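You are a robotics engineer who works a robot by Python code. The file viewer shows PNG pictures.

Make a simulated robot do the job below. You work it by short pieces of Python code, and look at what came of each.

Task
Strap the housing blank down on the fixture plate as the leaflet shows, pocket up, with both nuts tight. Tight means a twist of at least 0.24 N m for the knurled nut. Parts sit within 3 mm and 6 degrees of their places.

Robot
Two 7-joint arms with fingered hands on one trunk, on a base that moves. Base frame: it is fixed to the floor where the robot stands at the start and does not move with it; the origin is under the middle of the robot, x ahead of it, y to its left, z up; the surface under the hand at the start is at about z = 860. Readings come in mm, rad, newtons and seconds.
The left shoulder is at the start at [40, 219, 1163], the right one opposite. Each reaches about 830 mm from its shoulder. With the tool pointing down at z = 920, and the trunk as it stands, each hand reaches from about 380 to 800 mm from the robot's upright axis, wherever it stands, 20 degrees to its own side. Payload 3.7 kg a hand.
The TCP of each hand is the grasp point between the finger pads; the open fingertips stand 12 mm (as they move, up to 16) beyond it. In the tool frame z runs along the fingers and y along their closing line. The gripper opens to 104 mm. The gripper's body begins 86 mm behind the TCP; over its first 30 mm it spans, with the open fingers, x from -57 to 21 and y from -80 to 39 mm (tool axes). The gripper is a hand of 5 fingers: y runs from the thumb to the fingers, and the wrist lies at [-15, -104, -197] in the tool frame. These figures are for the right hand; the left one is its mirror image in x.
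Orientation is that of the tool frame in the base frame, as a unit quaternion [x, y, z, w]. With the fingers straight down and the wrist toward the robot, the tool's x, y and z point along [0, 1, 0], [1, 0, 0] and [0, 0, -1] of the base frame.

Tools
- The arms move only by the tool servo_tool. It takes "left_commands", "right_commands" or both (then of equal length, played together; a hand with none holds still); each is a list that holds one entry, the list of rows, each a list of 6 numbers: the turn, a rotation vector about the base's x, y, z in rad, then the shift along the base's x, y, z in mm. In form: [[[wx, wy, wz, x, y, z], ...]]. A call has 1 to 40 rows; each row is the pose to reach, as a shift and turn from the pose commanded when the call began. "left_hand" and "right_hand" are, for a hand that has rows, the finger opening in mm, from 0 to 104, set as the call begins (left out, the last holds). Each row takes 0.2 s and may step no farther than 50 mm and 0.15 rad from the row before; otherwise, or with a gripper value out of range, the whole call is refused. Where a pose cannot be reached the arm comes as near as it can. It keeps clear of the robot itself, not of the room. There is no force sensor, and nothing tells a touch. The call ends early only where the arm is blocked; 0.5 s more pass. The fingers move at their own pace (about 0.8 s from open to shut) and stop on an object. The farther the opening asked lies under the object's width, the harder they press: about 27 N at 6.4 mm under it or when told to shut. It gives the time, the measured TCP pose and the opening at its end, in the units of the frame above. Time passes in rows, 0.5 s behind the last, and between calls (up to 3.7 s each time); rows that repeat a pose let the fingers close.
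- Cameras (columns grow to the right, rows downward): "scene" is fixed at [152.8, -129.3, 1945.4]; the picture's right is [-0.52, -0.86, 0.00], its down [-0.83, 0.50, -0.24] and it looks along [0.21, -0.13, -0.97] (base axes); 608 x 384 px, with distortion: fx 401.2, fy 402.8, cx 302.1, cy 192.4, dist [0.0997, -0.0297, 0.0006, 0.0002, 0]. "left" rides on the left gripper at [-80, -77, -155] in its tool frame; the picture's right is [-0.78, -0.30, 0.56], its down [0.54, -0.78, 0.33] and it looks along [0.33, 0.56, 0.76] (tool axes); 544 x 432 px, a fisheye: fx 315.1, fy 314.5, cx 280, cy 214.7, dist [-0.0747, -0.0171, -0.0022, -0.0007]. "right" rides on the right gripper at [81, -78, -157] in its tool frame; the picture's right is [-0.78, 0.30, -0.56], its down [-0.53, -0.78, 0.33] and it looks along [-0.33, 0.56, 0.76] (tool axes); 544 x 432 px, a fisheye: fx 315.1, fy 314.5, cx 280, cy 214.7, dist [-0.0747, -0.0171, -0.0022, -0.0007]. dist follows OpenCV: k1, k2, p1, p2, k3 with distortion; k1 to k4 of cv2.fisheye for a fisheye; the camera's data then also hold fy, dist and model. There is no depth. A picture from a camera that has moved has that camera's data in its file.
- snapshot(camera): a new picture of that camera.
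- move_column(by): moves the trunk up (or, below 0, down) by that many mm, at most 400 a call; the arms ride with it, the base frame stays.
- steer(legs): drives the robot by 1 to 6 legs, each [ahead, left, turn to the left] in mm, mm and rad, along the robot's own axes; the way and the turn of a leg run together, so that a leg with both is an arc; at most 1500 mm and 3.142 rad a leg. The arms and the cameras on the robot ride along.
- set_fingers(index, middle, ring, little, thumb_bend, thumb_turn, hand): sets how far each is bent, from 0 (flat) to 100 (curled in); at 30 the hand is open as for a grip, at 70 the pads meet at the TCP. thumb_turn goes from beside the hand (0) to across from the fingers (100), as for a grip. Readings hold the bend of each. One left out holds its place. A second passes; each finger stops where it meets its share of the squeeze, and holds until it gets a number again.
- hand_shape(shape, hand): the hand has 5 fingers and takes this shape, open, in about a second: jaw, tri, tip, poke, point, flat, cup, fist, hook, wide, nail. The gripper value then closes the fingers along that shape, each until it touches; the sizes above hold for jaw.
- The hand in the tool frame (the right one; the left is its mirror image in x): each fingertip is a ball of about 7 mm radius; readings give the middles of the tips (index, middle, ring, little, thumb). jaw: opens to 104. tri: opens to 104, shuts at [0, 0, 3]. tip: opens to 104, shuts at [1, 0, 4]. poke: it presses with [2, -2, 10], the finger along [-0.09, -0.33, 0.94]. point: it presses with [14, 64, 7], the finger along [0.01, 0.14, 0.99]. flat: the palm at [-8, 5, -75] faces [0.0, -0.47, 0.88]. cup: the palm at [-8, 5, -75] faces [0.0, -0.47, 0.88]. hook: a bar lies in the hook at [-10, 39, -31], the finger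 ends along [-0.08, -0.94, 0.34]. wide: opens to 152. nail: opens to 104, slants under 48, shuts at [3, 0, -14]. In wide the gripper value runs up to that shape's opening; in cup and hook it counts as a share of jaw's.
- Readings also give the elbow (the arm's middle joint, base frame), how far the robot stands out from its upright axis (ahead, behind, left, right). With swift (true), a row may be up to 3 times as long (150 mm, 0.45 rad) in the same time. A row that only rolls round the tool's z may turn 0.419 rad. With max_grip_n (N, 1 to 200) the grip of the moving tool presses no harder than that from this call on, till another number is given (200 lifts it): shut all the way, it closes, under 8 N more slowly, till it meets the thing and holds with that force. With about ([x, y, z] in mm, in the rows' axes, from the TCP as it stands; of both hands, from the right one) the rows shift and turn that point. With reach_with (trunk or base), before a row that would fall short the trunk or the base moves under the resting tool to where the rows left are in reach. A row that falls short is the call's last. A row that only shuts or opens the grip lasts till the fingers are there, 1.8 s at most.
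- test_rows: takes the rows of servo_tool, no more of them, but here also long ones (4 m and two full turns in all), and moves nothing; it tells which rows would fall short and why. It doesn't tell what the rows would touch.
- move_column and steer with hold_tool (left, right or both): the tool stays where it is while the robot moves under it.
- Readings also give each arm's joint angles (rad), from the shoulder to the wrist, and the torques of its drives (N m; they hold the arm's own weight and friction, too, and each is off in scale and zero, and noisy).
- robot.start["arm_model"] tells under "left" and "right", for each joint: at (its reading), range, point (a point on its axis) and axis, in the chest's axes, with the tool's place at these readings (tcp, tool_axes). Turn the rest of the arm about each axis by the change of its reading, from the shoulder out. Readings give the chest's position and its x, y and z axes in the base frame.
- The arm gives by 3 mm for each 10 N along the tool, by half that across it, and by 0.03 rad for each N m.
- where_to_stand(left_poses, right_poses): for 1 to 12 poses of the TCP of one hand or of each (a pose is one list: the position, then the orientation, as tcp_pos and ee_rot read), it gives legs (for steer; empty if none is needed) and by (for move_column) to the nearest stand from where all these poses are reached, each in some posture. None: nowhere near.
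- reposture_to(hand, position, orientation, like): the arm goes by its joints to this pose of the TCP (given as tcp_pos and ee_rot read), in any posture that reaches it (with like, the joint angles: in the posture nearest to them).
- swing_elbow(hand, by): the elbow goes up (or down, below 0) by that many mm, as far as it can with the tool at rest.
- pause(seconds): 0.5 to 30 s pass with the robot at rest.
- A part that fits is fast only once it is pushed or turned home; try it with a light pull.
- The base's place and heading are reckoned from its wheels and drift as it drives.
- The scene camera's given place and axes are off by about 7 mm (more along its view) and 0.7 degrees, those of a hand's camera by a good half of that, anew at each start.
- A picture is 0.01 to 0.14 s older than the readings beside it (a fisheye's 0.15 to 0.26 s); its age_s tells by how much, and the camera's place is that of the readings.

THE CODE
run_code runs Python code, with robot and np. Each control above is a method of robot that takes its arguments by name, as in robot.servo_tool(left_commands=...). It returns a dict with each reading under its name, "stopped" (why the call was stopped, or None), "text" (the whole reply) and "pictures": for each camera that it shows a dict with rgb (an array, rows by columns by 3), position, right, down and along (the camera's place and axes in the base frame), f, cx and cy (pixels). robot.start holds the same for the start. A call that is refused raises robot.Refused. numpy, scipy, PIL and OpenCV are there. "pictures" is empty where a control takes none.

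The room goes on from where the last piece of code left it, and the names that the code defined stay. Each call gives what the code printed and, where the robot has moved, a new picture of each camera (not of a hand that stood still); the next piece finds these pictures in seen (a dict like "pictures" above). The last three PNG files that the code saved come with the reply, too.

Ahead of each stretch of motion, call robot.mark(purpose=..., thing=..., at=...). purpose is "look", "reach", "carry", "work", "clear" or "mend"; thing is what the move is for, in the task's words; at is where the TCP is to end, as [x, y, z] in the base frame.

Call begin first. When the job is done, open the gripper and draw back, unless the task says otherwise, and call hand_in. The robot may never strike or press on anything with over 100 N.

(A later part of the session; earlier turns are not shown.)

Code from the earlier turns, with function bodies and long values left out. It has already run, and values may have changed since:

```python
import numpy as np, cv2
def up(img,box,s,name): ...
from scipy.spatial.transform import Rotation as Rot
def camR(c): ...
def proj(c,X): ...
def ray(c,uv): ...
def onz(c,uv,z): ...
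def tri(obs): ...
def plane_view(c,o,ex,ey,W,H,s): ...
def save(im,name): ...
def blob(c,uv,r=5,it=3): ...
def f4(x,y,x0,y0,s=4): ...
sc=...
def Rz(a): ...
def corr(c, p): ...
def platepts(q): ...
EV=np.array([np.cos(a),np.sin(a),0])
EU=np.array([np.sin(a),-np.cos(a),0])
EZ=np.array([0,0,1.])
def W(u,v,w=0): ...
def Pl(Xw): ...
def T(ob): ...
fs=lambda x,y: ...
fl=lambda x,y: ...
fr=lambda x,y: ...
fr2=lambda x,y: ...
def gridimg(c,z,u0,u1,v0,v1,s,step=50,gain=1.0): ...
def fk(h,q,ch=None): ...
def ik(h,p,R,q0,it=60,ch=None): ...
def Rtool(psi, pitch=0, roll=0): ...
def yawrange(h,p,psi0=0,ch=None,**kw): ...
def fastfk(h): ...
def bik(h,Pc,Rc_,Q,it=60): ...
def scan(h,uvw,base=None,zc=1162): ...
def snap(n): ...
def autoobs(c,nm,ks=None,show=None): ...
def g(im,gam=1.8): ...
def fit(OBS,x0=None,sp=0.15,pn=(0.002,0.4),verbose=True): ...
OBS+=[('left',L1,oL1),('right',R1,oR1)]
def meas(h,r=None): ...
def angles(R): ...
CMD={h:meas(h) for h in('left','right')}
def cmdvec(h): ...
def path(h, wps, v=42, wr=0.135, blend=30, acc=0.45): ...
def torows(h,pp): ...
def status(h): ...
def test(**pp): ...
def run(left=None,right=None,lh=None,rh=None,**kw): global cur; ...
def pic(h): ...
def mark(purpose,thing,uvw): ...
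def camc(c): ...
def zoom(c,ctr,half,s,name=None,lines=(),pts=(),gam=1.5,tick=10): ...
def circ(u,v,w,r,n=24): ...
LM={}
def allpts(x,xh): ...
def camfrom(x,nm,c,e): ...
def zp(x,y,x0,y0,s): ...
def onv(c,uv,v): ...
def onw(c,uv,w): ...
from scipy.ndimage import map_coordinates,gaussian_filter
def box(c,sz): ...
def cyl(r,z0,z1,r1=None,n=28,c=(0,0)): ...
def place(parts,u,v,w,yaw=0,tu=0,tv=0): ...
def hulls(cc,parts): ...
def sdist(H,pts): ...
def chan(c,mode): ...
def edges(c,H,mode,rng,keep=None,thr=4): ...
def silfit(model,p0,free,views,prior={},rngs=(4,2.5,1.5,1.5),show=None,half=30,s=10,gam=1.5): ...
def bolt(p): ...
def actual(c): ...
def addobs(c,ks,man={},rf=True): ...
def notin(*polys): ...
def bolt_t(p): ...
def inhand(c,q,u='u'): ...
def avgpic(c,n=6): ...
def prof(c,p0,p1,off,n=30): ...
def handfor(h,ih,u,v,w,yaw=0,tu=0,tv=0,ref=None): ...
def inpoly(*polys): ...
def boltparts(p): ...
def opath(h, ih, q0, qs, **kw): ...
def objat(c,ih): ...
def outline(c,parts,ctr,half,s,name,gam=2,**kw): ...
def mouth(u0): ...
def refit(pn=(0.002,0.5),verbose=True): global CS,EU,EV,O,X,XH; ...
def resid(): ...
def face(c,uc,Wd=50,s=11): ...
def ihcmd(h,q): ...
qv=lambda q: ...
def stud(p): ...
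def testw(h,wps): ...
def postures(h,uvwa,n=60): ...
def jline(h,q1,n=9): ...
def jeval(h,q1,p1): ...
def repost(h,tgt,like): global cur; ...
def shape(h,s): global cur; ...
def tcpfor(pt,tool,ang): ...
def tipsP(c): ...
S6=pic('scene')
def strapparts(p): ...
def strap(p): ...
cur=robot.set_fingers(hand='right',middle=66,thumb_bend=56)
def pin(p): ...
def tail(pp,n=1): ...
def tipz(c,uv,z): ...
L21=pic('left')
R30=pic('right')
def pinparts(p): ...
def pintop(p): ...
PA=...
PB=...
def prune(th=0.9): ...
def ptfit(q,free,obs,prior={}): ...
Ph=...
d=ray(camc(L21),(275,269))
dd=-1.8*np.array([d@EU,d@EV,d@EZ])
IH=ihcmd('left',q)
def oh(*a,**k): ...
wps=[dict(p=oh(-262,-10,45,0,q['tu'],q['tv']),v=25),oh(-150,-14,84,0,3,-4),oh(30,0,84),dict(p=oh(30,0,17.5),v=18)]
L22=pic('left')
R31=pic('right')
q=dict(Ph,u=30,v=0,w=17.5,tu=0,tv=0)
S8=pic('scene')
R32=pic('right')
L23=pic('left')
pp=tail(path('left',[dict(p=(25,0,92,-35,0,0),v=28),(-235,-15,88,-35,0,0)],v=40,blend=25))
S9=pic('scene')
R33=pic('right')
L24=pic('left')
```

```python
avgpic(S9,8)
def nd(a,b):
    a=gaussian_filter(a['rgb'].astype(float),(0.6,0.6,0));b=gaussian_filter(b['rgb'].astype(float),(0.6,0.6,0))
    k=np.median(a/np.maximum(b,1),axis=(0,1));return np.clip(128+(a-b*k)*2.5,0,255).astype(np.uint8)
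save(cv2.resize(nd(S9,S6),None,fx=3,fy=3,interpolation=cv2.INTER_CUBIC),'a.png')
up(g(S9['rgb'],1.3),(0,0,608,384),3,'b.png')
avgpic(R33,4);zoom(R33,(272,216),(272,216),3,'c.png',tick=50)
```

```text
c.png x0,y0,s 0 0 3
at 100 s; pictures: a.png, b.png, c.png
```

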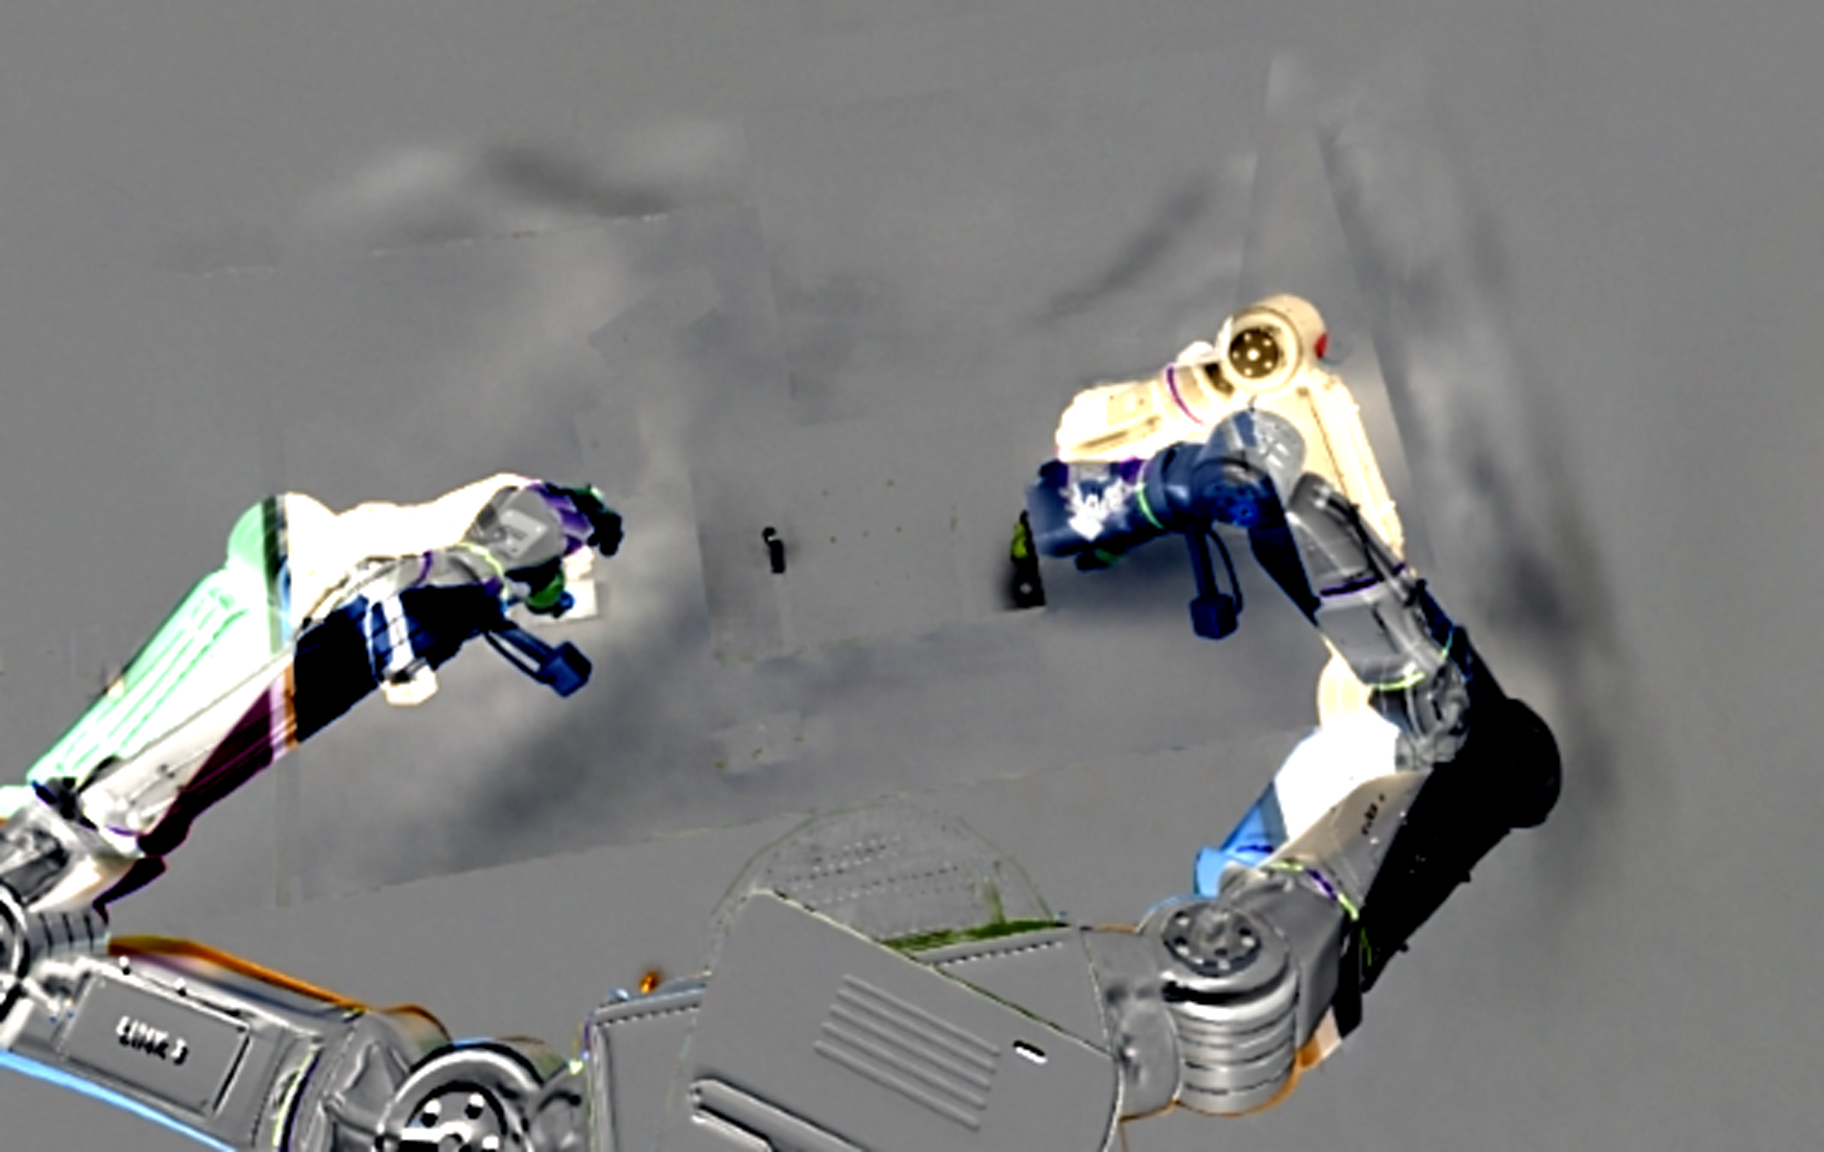

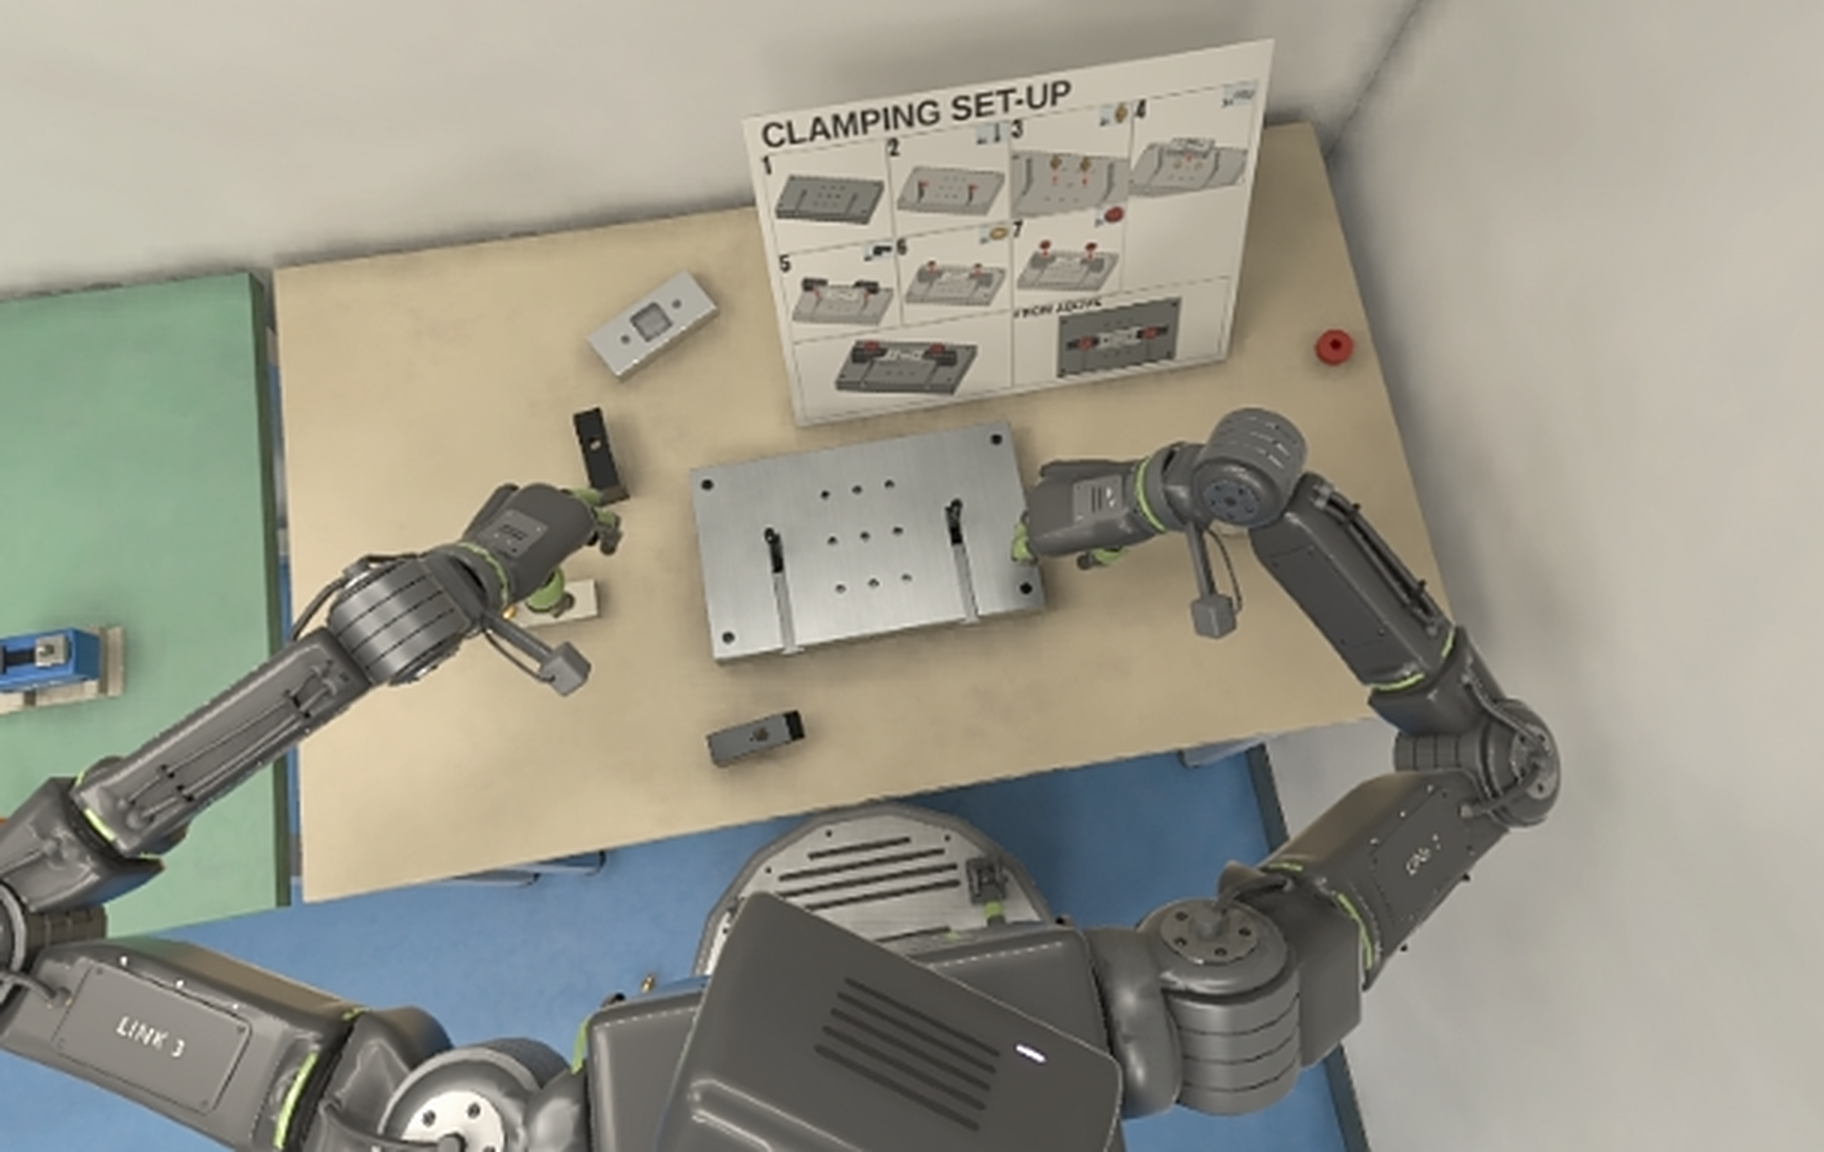

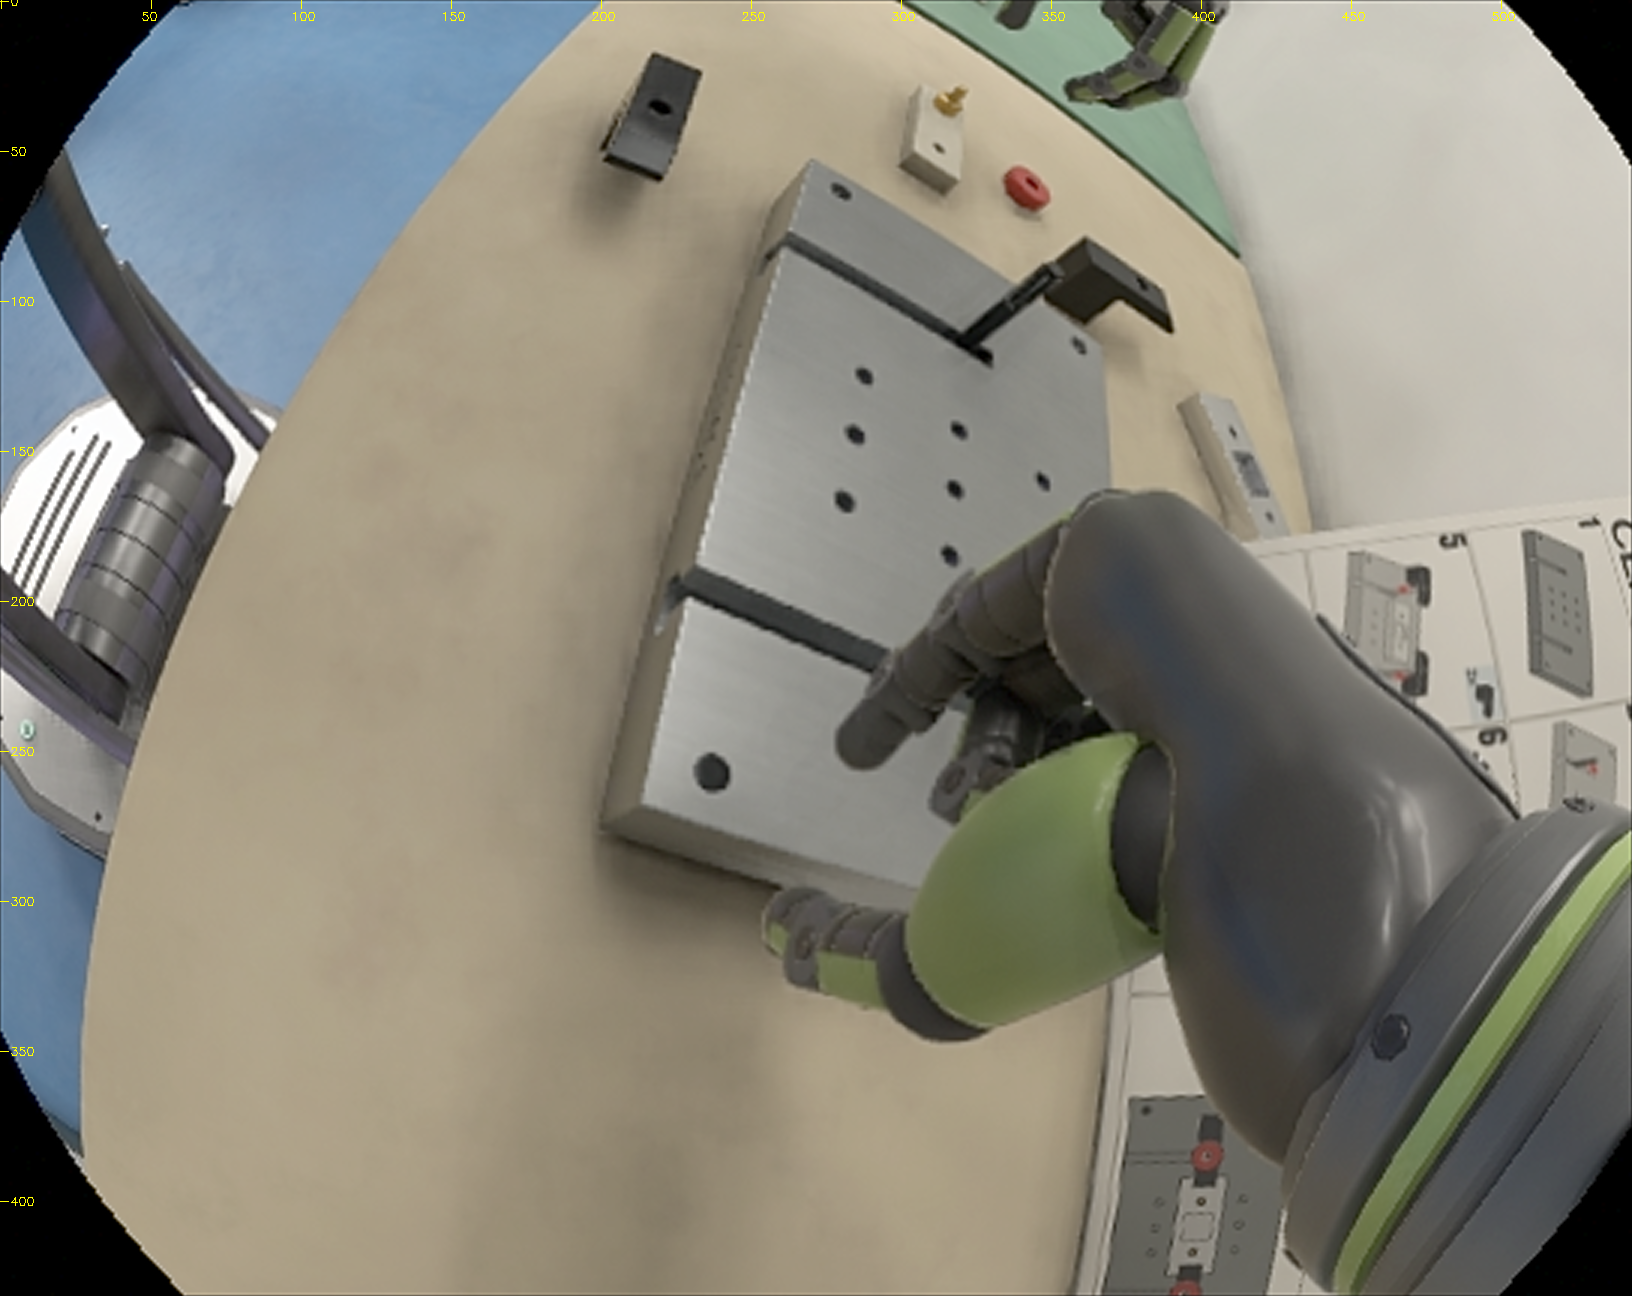

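```python
zoom(S9,(216,327),14,32,'a.png',gam=1.2,tick=5)
FP=onz(camc(S9),(216.2,327.4),9);print(FP,Pl(FP))
b=cur['robot x, y, heading'];print('in robot axes',Rz(-b[2])@(FP-np.r_[b[:2],0]))
for ps in(-90,-45,0,45,90,135,180):
    for ro in(0,45,-45):
        r_=robot.where_to_stand(left_poses=[[float(x) for x in np.r_[FP+[0,0,3],Rot.from_matrix(Rtool(ps,0,ro)).as_quat()]]]);print(ps,ro,r_['text'].replace('\n',' | '))
```

```text
a.png x0,y0,s 202 313 32
[222.65 264.52   9.  ] [-414.28 -378.91 -886.8 ]
in robot axes [ 60.3 351.8   9. ]
-90 0 legs: [[-225.0, 225.0, 0.0], [0.0, 0.0, -0.524]] | by: -400.0
-90 45 legs: None | by: None
-90 -45 legs: None | by: None
-45 0 legs: [[-75.0, 75.0, 0.0]] | by: -400.0
-45 45 legs: None | by: None
-45 -45 legs: None | by: None
0 0 legs: [] | by: -400.0
0 45 legs: None | by: None
0 -45 legs: None | by: None
45 0 legs: [[-150.0, 0.0, 0.0]] | by: -400.0
45 45 legs: None | by: None
45 -45 legs: None | by: None
90 0 legs: [[0.0, -75.0, 0.0]] | by: -400.0
90 45 legs: None | by: None
90 -45 legs: None | by: None
135 0 legs: [[75.0, -75.0, 0.0]] | by: -400.0
135 45 legs: None | by: None
135 -45 legs: None | by: None
180 0 legs: [[75.0, 0.0, 0.0]] | by: -400.0
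180 45 legs: None | by: None
180 -45 legs: None | by: None
at 100 s; pictures: scene, a.png
```

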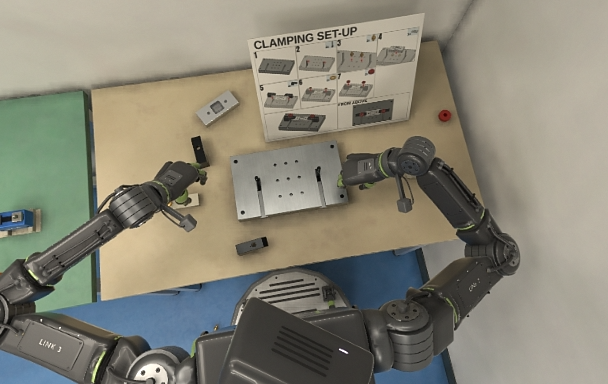

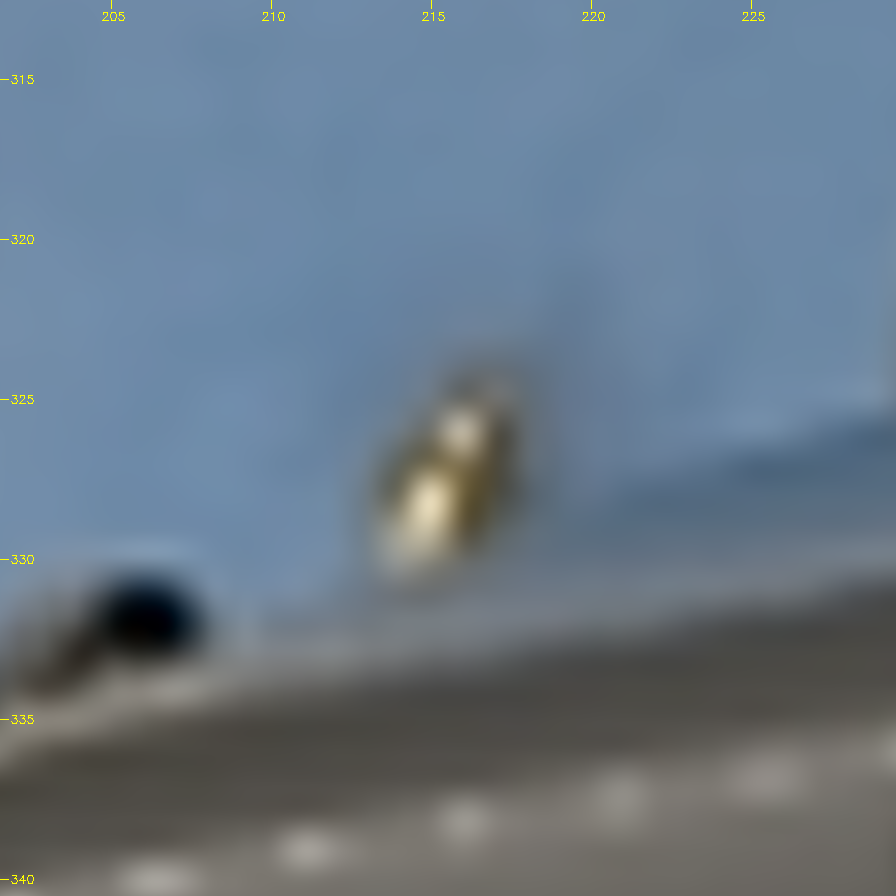

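```python
angL=(-35,-2,0)
tg=tcpfor((PB['u'],PB['v'],-19.8+9.8+8.0+1.5),(-1.0,-1.0,3.4),angL);tg[:3]+=[1.2,0.5,-1.5];print(tg)
mark('reach','second locating pin',tg)
shape('left','tip')
pl_=tail(path('left',[dict(p=tg+[0,0,38,0,0,0],v=28),dict(p=tg,v=11)],blend=18));test(left=pl_)
run(left=pl_,lh=20);print(cur['left_fingertips'])
L25=pic('left');R34=pic('right');avgpic(L25,3);avgpic(R34,5)
save(np.hstack([outline(L25,pintop(PB),(280,272),38,12,None,gam=1.6,pts=tipsP(L25)),outline(R34,pintop(PB),(PB['u'],PB['v'],0),19,24,None,gam=1.3,pts=tipsP(L25))]),'a.png')
```

```text
[-327.     -8.14    1.43  -35.     -2.      0.  ]
[[-0.6, 57.2, 2.3], [8.2, -3.2, -45.1], [25.3, -7.8, -54.7], [35.9, -7.6, -62.0], [0.7, -59.7, 0.0]] [31.0, 92.0, 95.0, 96.0, 35.0, 98.0] 92.0
every row is in reach
left fingertips at the last pose, as now bent (base frame): [[572.0, 4.0, 898.0], [543.0, 62.0, 945.0], [555.0, 74.0, 953.0], [563.0, 81.0, 960.0], [506.0, 101.0, 894.0]]
t 103.2 rows 10 stopped None
["left joints allow a turn about the tool's z of: [3.316, -2.443]"]
left at [-327.49   -8.41    2.2 ] [-35.15  -1.74   0.19] err [-0.49 -0.27  0.76] [-0.11  0.31 -0.15] gap 17.1 elbow [-590. -315.  247.] q [1.297, 1.353, -1.525, 2.093, 1.265, -0.744, 0.218]
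[[0.1, 15.6, 3.4], [8.8, -4.1, -47.2], [25.3, -7.8, -54.7], [37.1, -7.8, -61.3], [-0.5, -18.4, 3.1]]
at 103 s; pictures: scene, left, a.png
```

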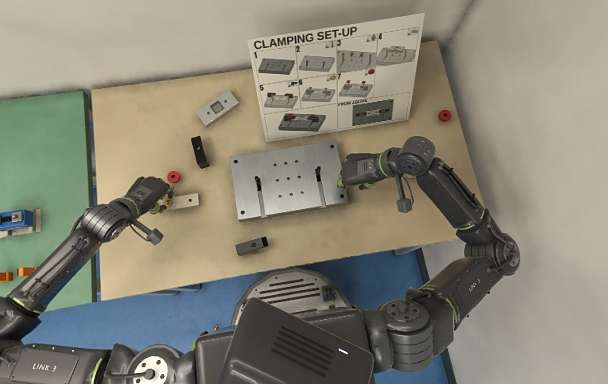

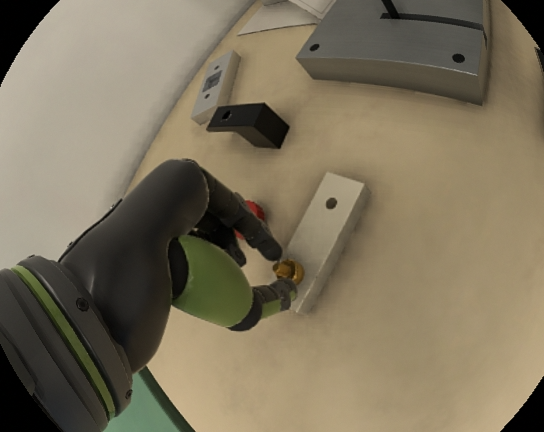

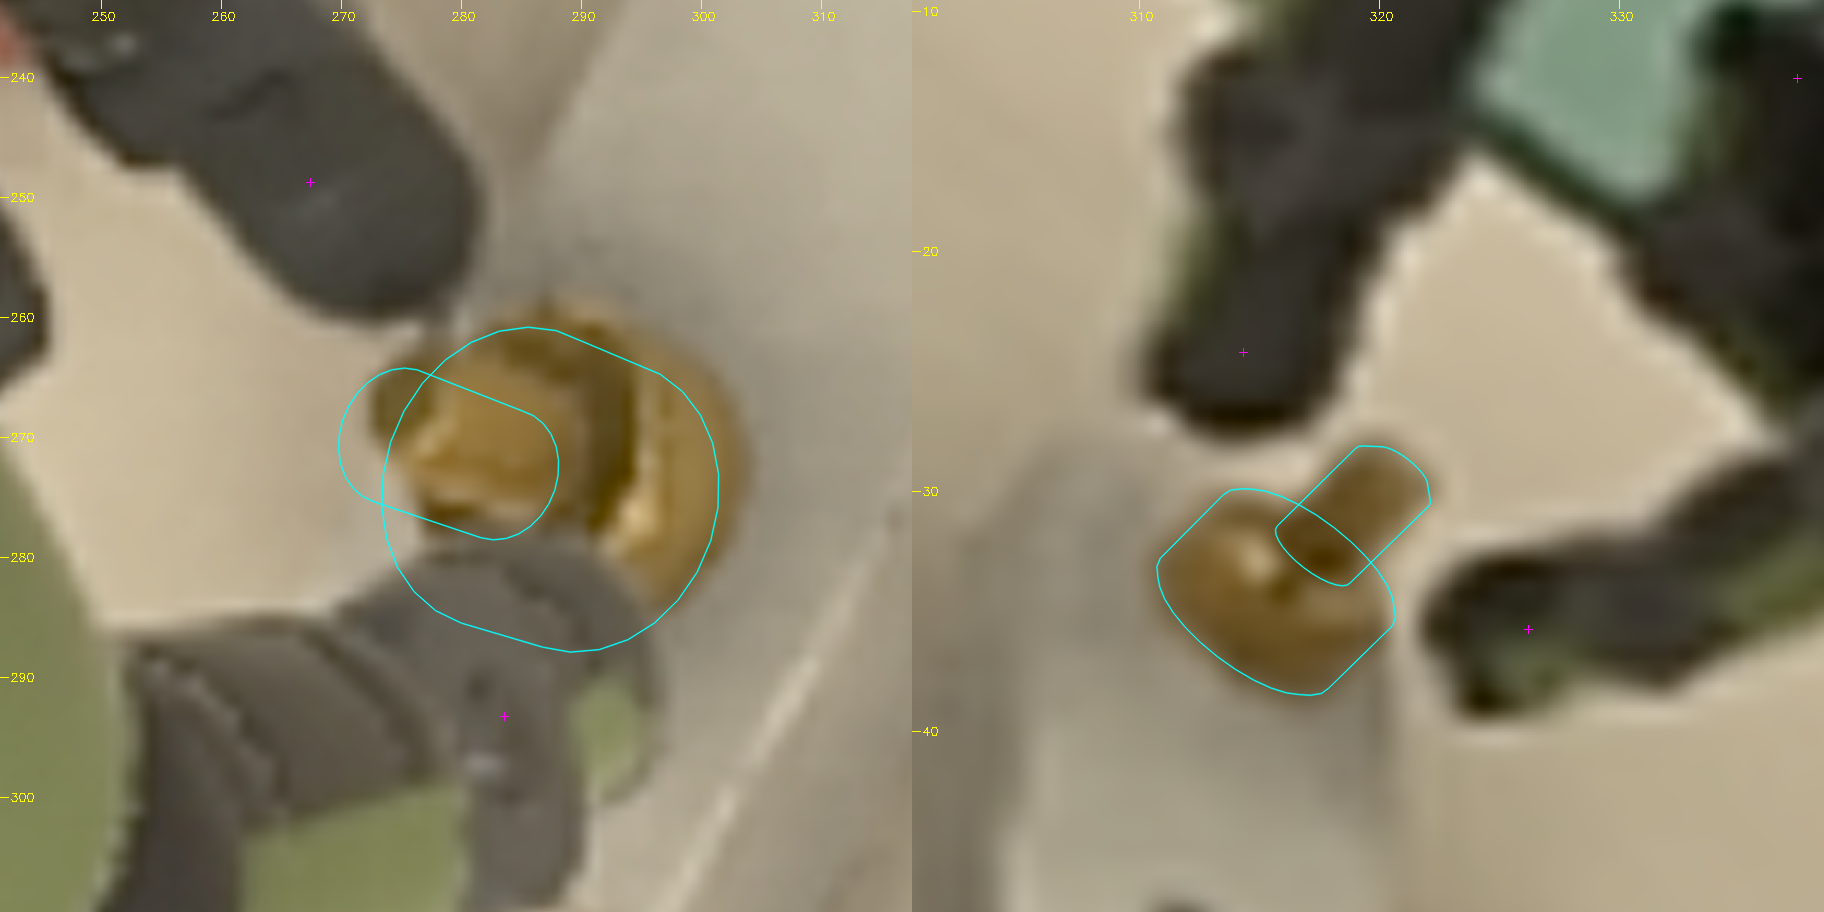

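```python
for c,uv in((L21,(299.3,274.6)),(R30,(312.6,48.8))):
    for nm,cc,o in OBS:
        if cc is c:o['hA']=np.array(uv)
addobs(R34,['FR','FL','fl','fc','fr','ml','mc','bl'],dict(hA=blob(R34,(312.6,49),4)),rf=False)
addobs(L25,['FL','BL'],dict(hA=blob(L25,(331,203.5),8),sAh=(226.7,116.3)))
print(Pl(LM['hA']))
ti=[tipz(L25,uv,z) for uv,z in(((272.3,250.8),4),((285.2,289.8),3))];print(ti)
p,R=actual(L25)
for a,b in(((272.3,250.8),(325.7,36)),((285.2,289.8),(314.2,23.7))):Xw,e=tri([(camc(L25),a),(camc(R34),b)]);print(R.T@(Xw-p),e)
kb=notin([(270,278),(296,276),(298,300),(270,300)])
q=silfit(pintop,PB,['u','v'],[(L25,'brass',kb)],rngs=(4,2,1.5));t_,R_=inhand(L25,q);print(t_,t_+R_[:,2]*17)
q=silfit(pintop,PB,['u','v','w'],[(L25,'brass',kb),(R34,'brass')],rngs=(4,2,1.5),show='a.png',half=24,s=16);t_,R_=inhand(L25,q);print(t_,t_+R_[:,2]*17)
print(Pl(p)-Pl(CMD['left'][0]))
```

```text
plate [ 430.1  -257.26  895.74   -0.36   29.93   44.89  134.82   71.91    0.11] -20.76 [148.67  88.97] sd [0.28 0.23 0.5 ]
left [ 0.28 -0.52 -0.11] [  4.48   0.04 -11.92] sd [0.05 0.06 0.05] [0.41 0.42 0.48]
right [-0.04  0.36 -0.26] [-0.74 -2.66 -3.31] sd [0.05 0.04 0.05] [0.31 0.35 0.55]
cost 175.6 last noise [-0.05 -0.08  0.04] [0.59 0.84 0.36] {'BL': [-0.1, 0.0], 'FL': [0.1, 0.0], 'hA': [-0.2, 0.3], 'sAh': [-0.6, -0.5]}
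[-271.41  -10.08  -19.99]
[array([-2.5 , 12.58,  4.  ]), array([ -2.41, -16.89,   3.  ])]
[-0.62 14.8   6.3 ] [array([-1.18, -0.59]), array([-0.47, -0.01])]
[ -3.25 -17.72   2.17] [array([0.77, 0.39]), array([0.28, 0.03])]
{'u': (-326.97, 0.08), 'v': (-10.26, 0.09)} n [84] med 0.19
[-2.55 -1.52 22.39] [-2.49 -0.98  5.4 ]
{'u': (-327.01, 0.09), 'v': (-10.13, 0.2), 'w': (-20.05, 0.28)} n [84, 40] med 0.15
[-2.45 -1.44 22.62] [-2.38 -0.9   5.63]
[-1.48 -0.01  1.12]
at 103 s; pictures: a.png
```

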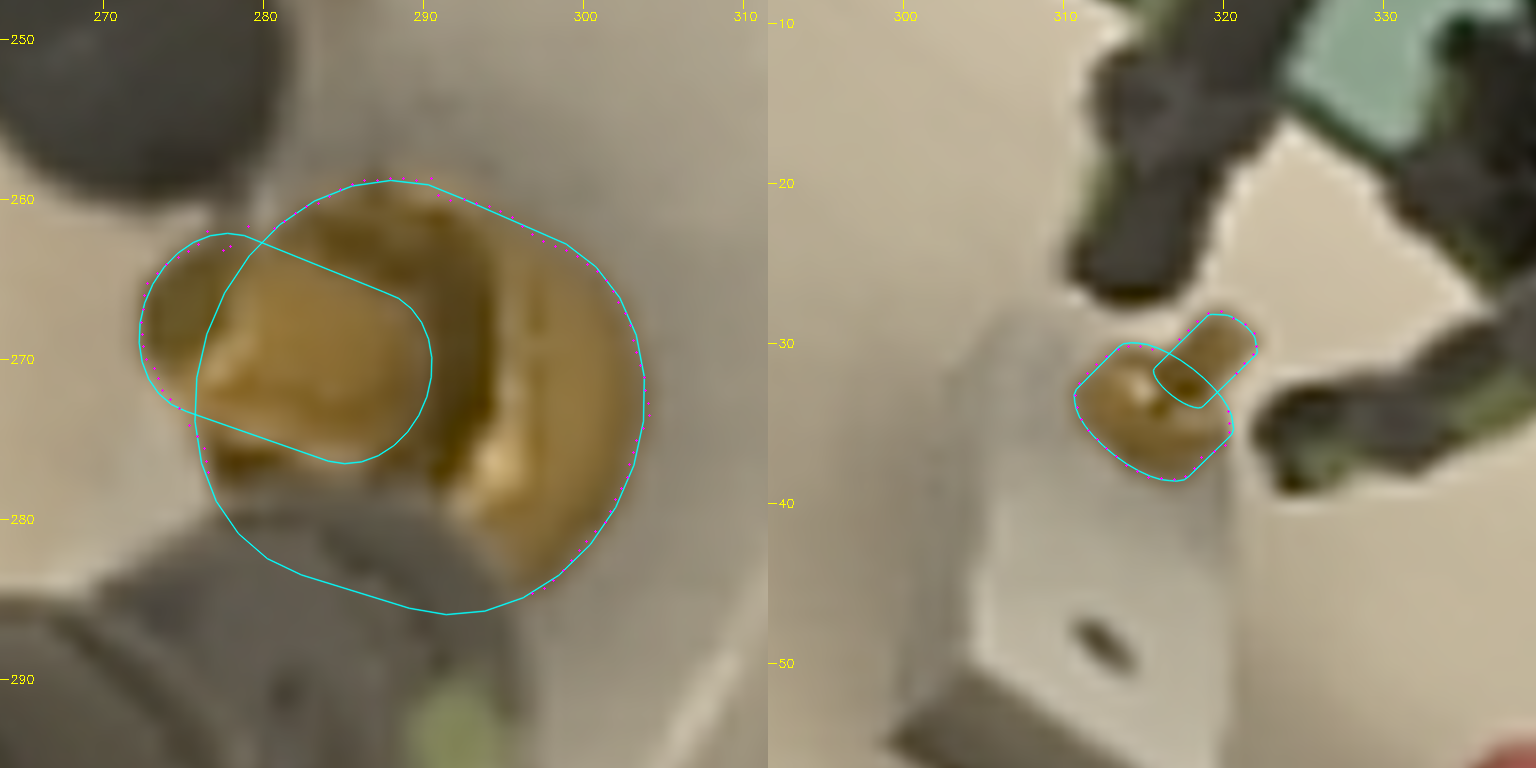

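```python
import inspect
print(PA,PB)
status('left');status('right')
```

```text
{'u': np.float64(-271.6579382980194), 'v': np.float64(-10.187898976304208), 'w': np.float64(-19.819543391711104), 'rc': np.float64(8.672162936206695), 'hc': np.float64(9.784619725243928), 'rp': 3.75, 'hp': np.float64(11.515870202237151), 'ls': 13} {'u': np.float64(-327.88958328928544), 'v': np.float64(-9.939380664888997), 'w': np.float64(-19.819543391711104), 'rc': np.float64(8.672162936206695), 'hc': np.float64(9.784619725243928), 'rp': 3.75, 'hp': np.float64(11.515870202237151), 'ls': 13}
left at [-327.53   -8.44    2.26] [-35.16  -1.74   0.19] err [-0.49 -0.27  0.76] [-0.11  0.31 -0.15] gap 17.1 elbow [-590. -315.  247.] q [1.297, 1.353, -1.525, 2.093, 1.265, -0.744, 0.218]
right at [158.44 -63.24  59.66] [78.02 -0.05  0.25] err [ 0.57  0.85 -0.24] [-0.24  0.1   0.02] gap 30.1 elbow [ 421. -290.  133.] q [0.614, 0.995, -0.403, 2.051, 1.649, -1.497, -0.597]
at 103 s; pictures: none, as the robot has not moved
```

```python
c=pic('left');avgpic(c,4)
save(up(g(c['rgb'],1.5),2),'l.png')
outline(c,pin(PB),(-327.5,-9,-5),(50,40),9,'z.png')
sc=pic('scene');save(up(sc['rgb'],2),'s.png')
```

```text
Traceback (most recent call last):
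  File "code85", line 2, in <module>
    save(up(g(c['rgb'],1.5),2),'l.png')
         ~~^^^^^^^^^^^^^^^^^^^
TypeError: up() missing 2 required positional arguments: 's' and 'name'
at 103 s; pictures: none, as the robot has not moved
```

```python
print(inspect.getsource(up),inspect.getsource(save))
up(c,2,'l.png')
outline(c,pin(PB),(-327.5,-9,-5),(50,40),9,'z.png')
sc=pic('scene');up(sc,2,'s.png')
```

```text
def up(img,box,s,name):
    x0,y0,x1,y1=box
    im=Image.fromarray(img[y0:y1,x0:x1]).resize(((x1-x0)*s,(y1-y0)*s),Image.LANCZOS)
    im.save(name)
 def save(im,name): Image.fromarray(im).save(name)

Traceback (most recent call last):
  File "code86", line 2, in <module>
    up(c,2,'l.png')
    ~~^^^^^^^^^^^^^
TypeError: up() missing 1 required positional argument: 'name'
at 103 s; pictures: none, as the robot has not moved
```

```python
def full(c,name,s=2,gam=1.5):
    h,w=c['rgb'].shape[:2];up(g(c['rgb'],gam),(0,0,w,h),s,name)
full(c,'l.png')
outline(c,pin(PB),(-327.5,-9,-5),(50,40),9,'z.png')
sc=pic('scene');full(sc,'s.png',gam=1.1)
```

```text
z.png [229. 230.] 9
at 103 s; pictures: l.png, z.png, s.png
```

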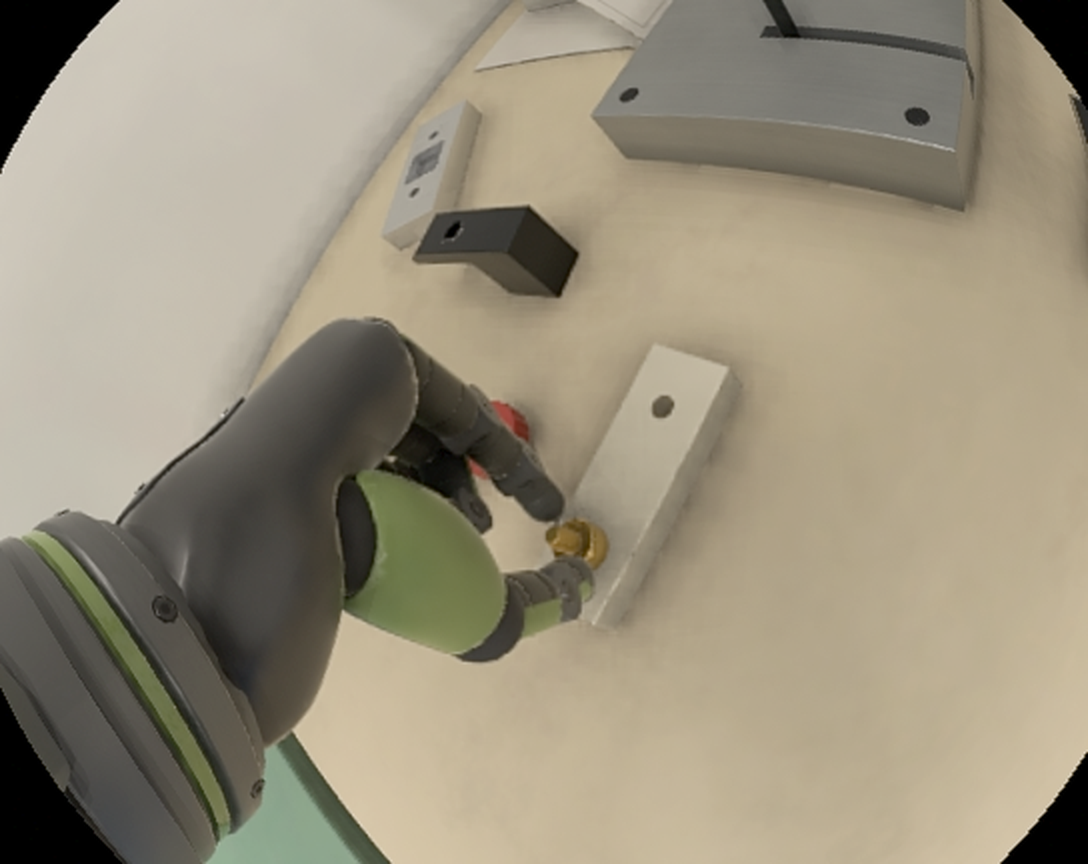

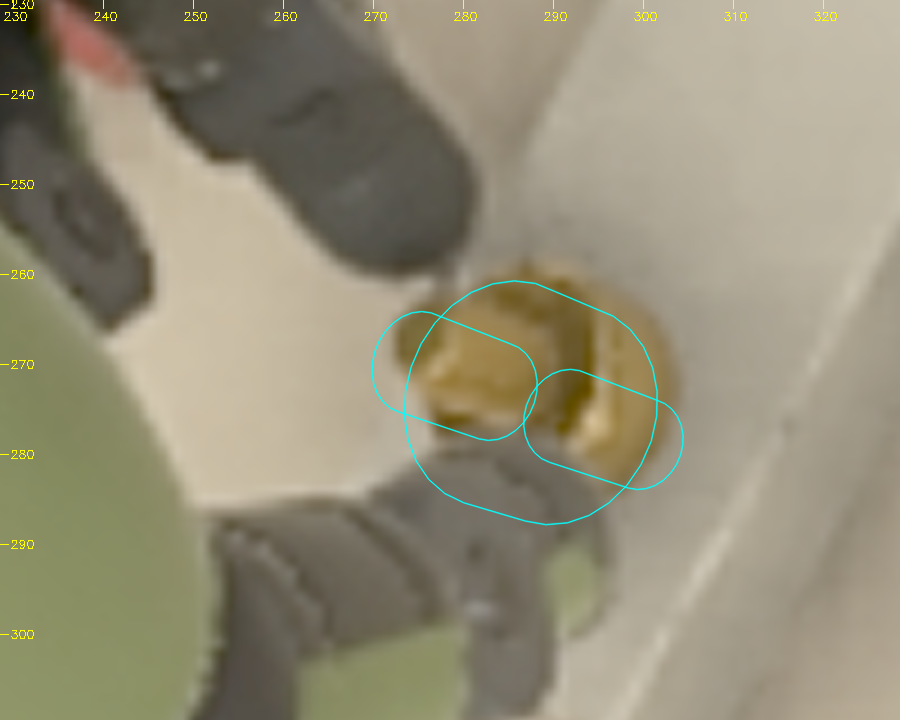

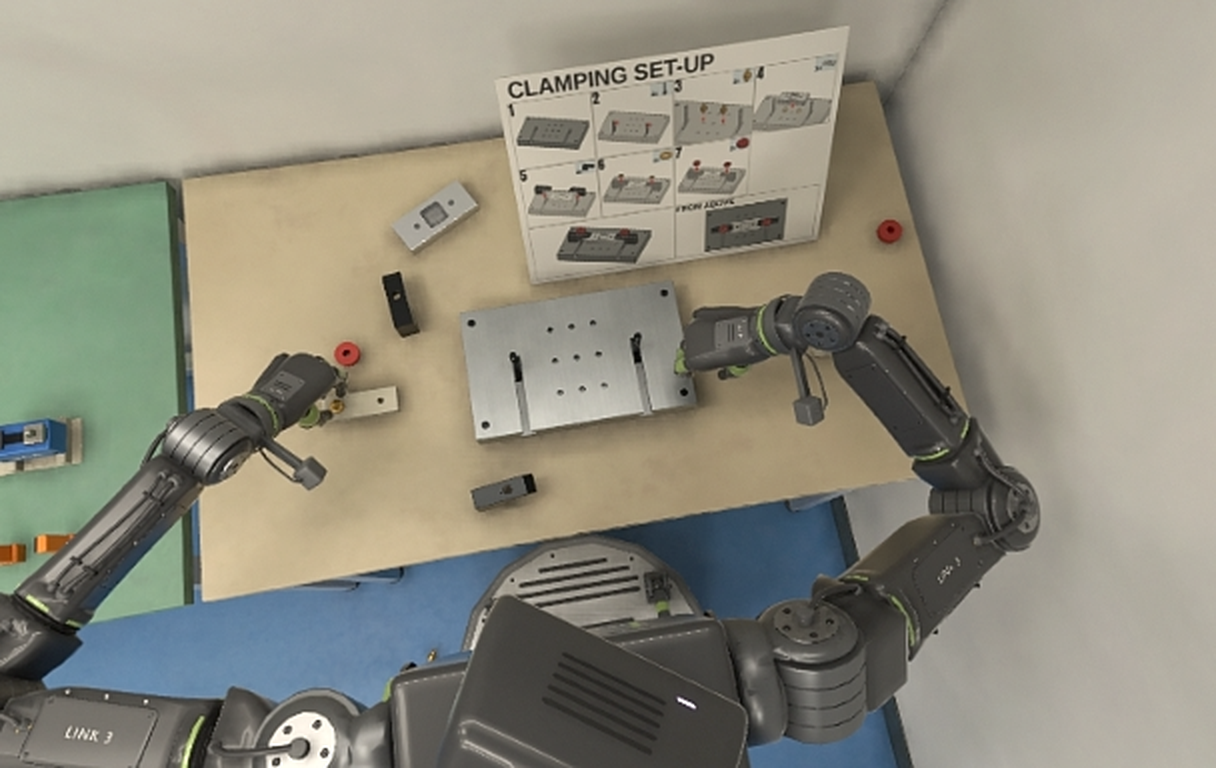

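```python
c0=cmdvec('left');print(c0)
tg=c0+[0.6,0.9,-1.5,0,0,0]
mark('reach','brass pin',tg)
run(left=[tg])
run(left=[tg,tg],lh=0,max_grip_n=4)
c=pic('left');avgpic(c,4);L35=c
print(c['tips'],cur['left_bend'])
zoom(c,(281,270),(50,40),9,'z.png',gam=2)
```

```text
[-327.04   -8.17    1.49  -35.01   -2.      0.  ]
t 103.9 rows 1 stopped None
["left joints allow a turn about the tool's z of: [3.316, -2.443]"]
left at [-327.06   -7.73   -0.14] [-35.16  -1.74   0.19] err [-0.61 -0.45 -0.14] [-0.11  0.31 -0.15] gap 19.3 elbow [-585. -310.  247.] q [1.293, 1.349, -1.527, 2.091, 1.26, -0.74, 0.222]
t 105.4 rows 2 stopped None
["left joints allow a turn about the tool's z of: [3.316, -2.443]"]
left at [-327.06   -7.73    1.86] [-35.16  -1.74   0.19] err [-0.61 -0.45  1.86] [-0.11  0.31 -0.15] gap 0.0 elbow [-585. -310.  247.] q [1.293, 1.347, -1.525, 2.089, 1.262, -0.742, 0.222]
[[ -0.4   6.8   5.3]
 [  9.7  -3.9 -52.4]
 [ 25.1  -6.6 -61.3]
 [ 36.3  -7.6 -65.7]
 [ -0.6 -11.1   4. ]] [66.0, 97.0, 99.0, 99.0, 69.0, 100.0]
z.png x0,y0,s 231 230 9
at 105 s; pictures: scene, left, z.png
```

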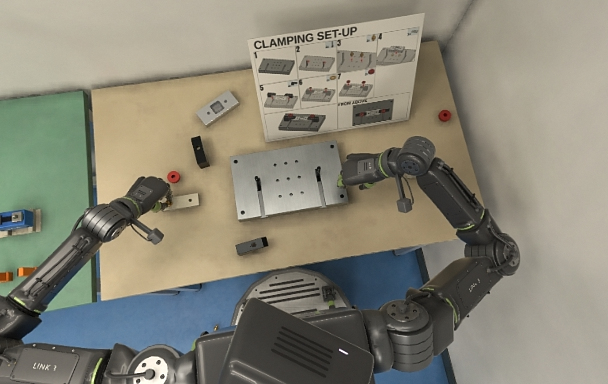

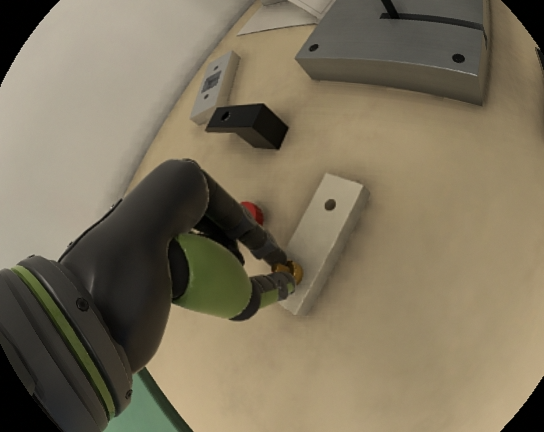

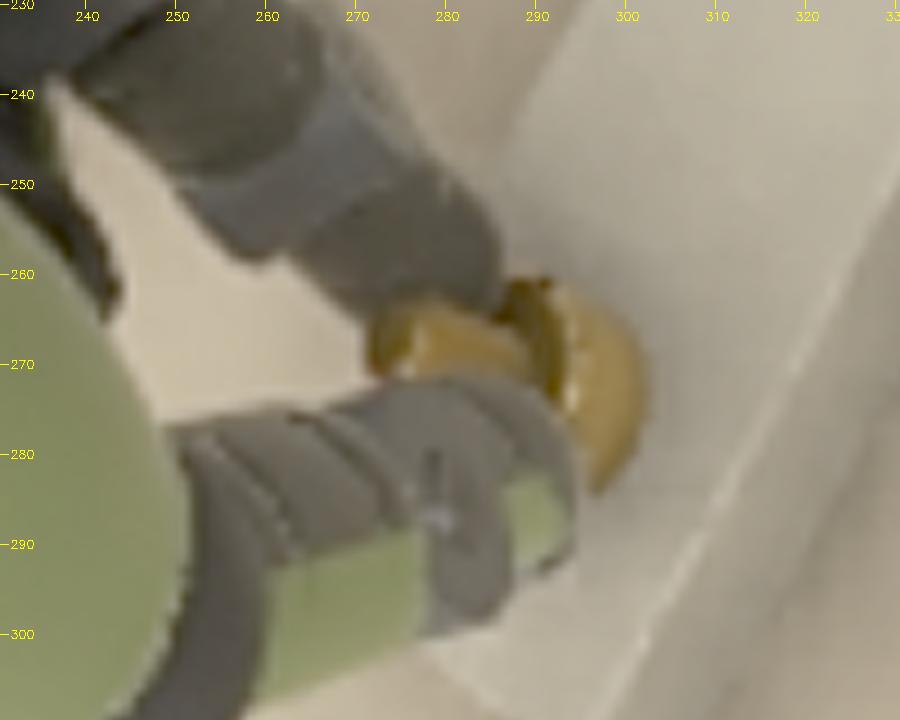

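```python
c0=cmdvec('left')
mark('carry','brass pin',(30,0,25))
pp=np.array([c0+[0,0,d,0,0,0] for d in (2,6,11,16,20,22,22)])
run(left=pp)
c=pic('left');avgpic(c,4);L36=c
print(c['tips'],cur['left_bend'])
zoom(c,(285,272),(50,40),9,'z.png',gam=2)
```

```text
t 106.9 rows 7 stopped None
["left joints allow a turn about the tool's z of: [3.316, -2.443]"]
left at [-327.98   -6.69   23.26] [-35.17  -2.07  -0.28] err [-1.54  0.59  1.26] [-0.1  -0.27 -0.16] gap 0.0 elbow [-589. -314.  254.] q [1.326, 1.368, -1.491, 2.105, 1.325, -0.782, 0.195]
[[ -0.4   6.8   5.3]
 [  8.6  -4.1 -55. ]
 [ 24.3  -6.2 -62.3]
 [ 36.1  -7.  -66.5]
 [ -0.6 -11.1   4. ]] [66.0, 98.0, 100.0, 100.0, 69.0, 100.0]
z.png x0,y0,s 235 232 9
at 107 s; pictures: scene, left, z.png
```

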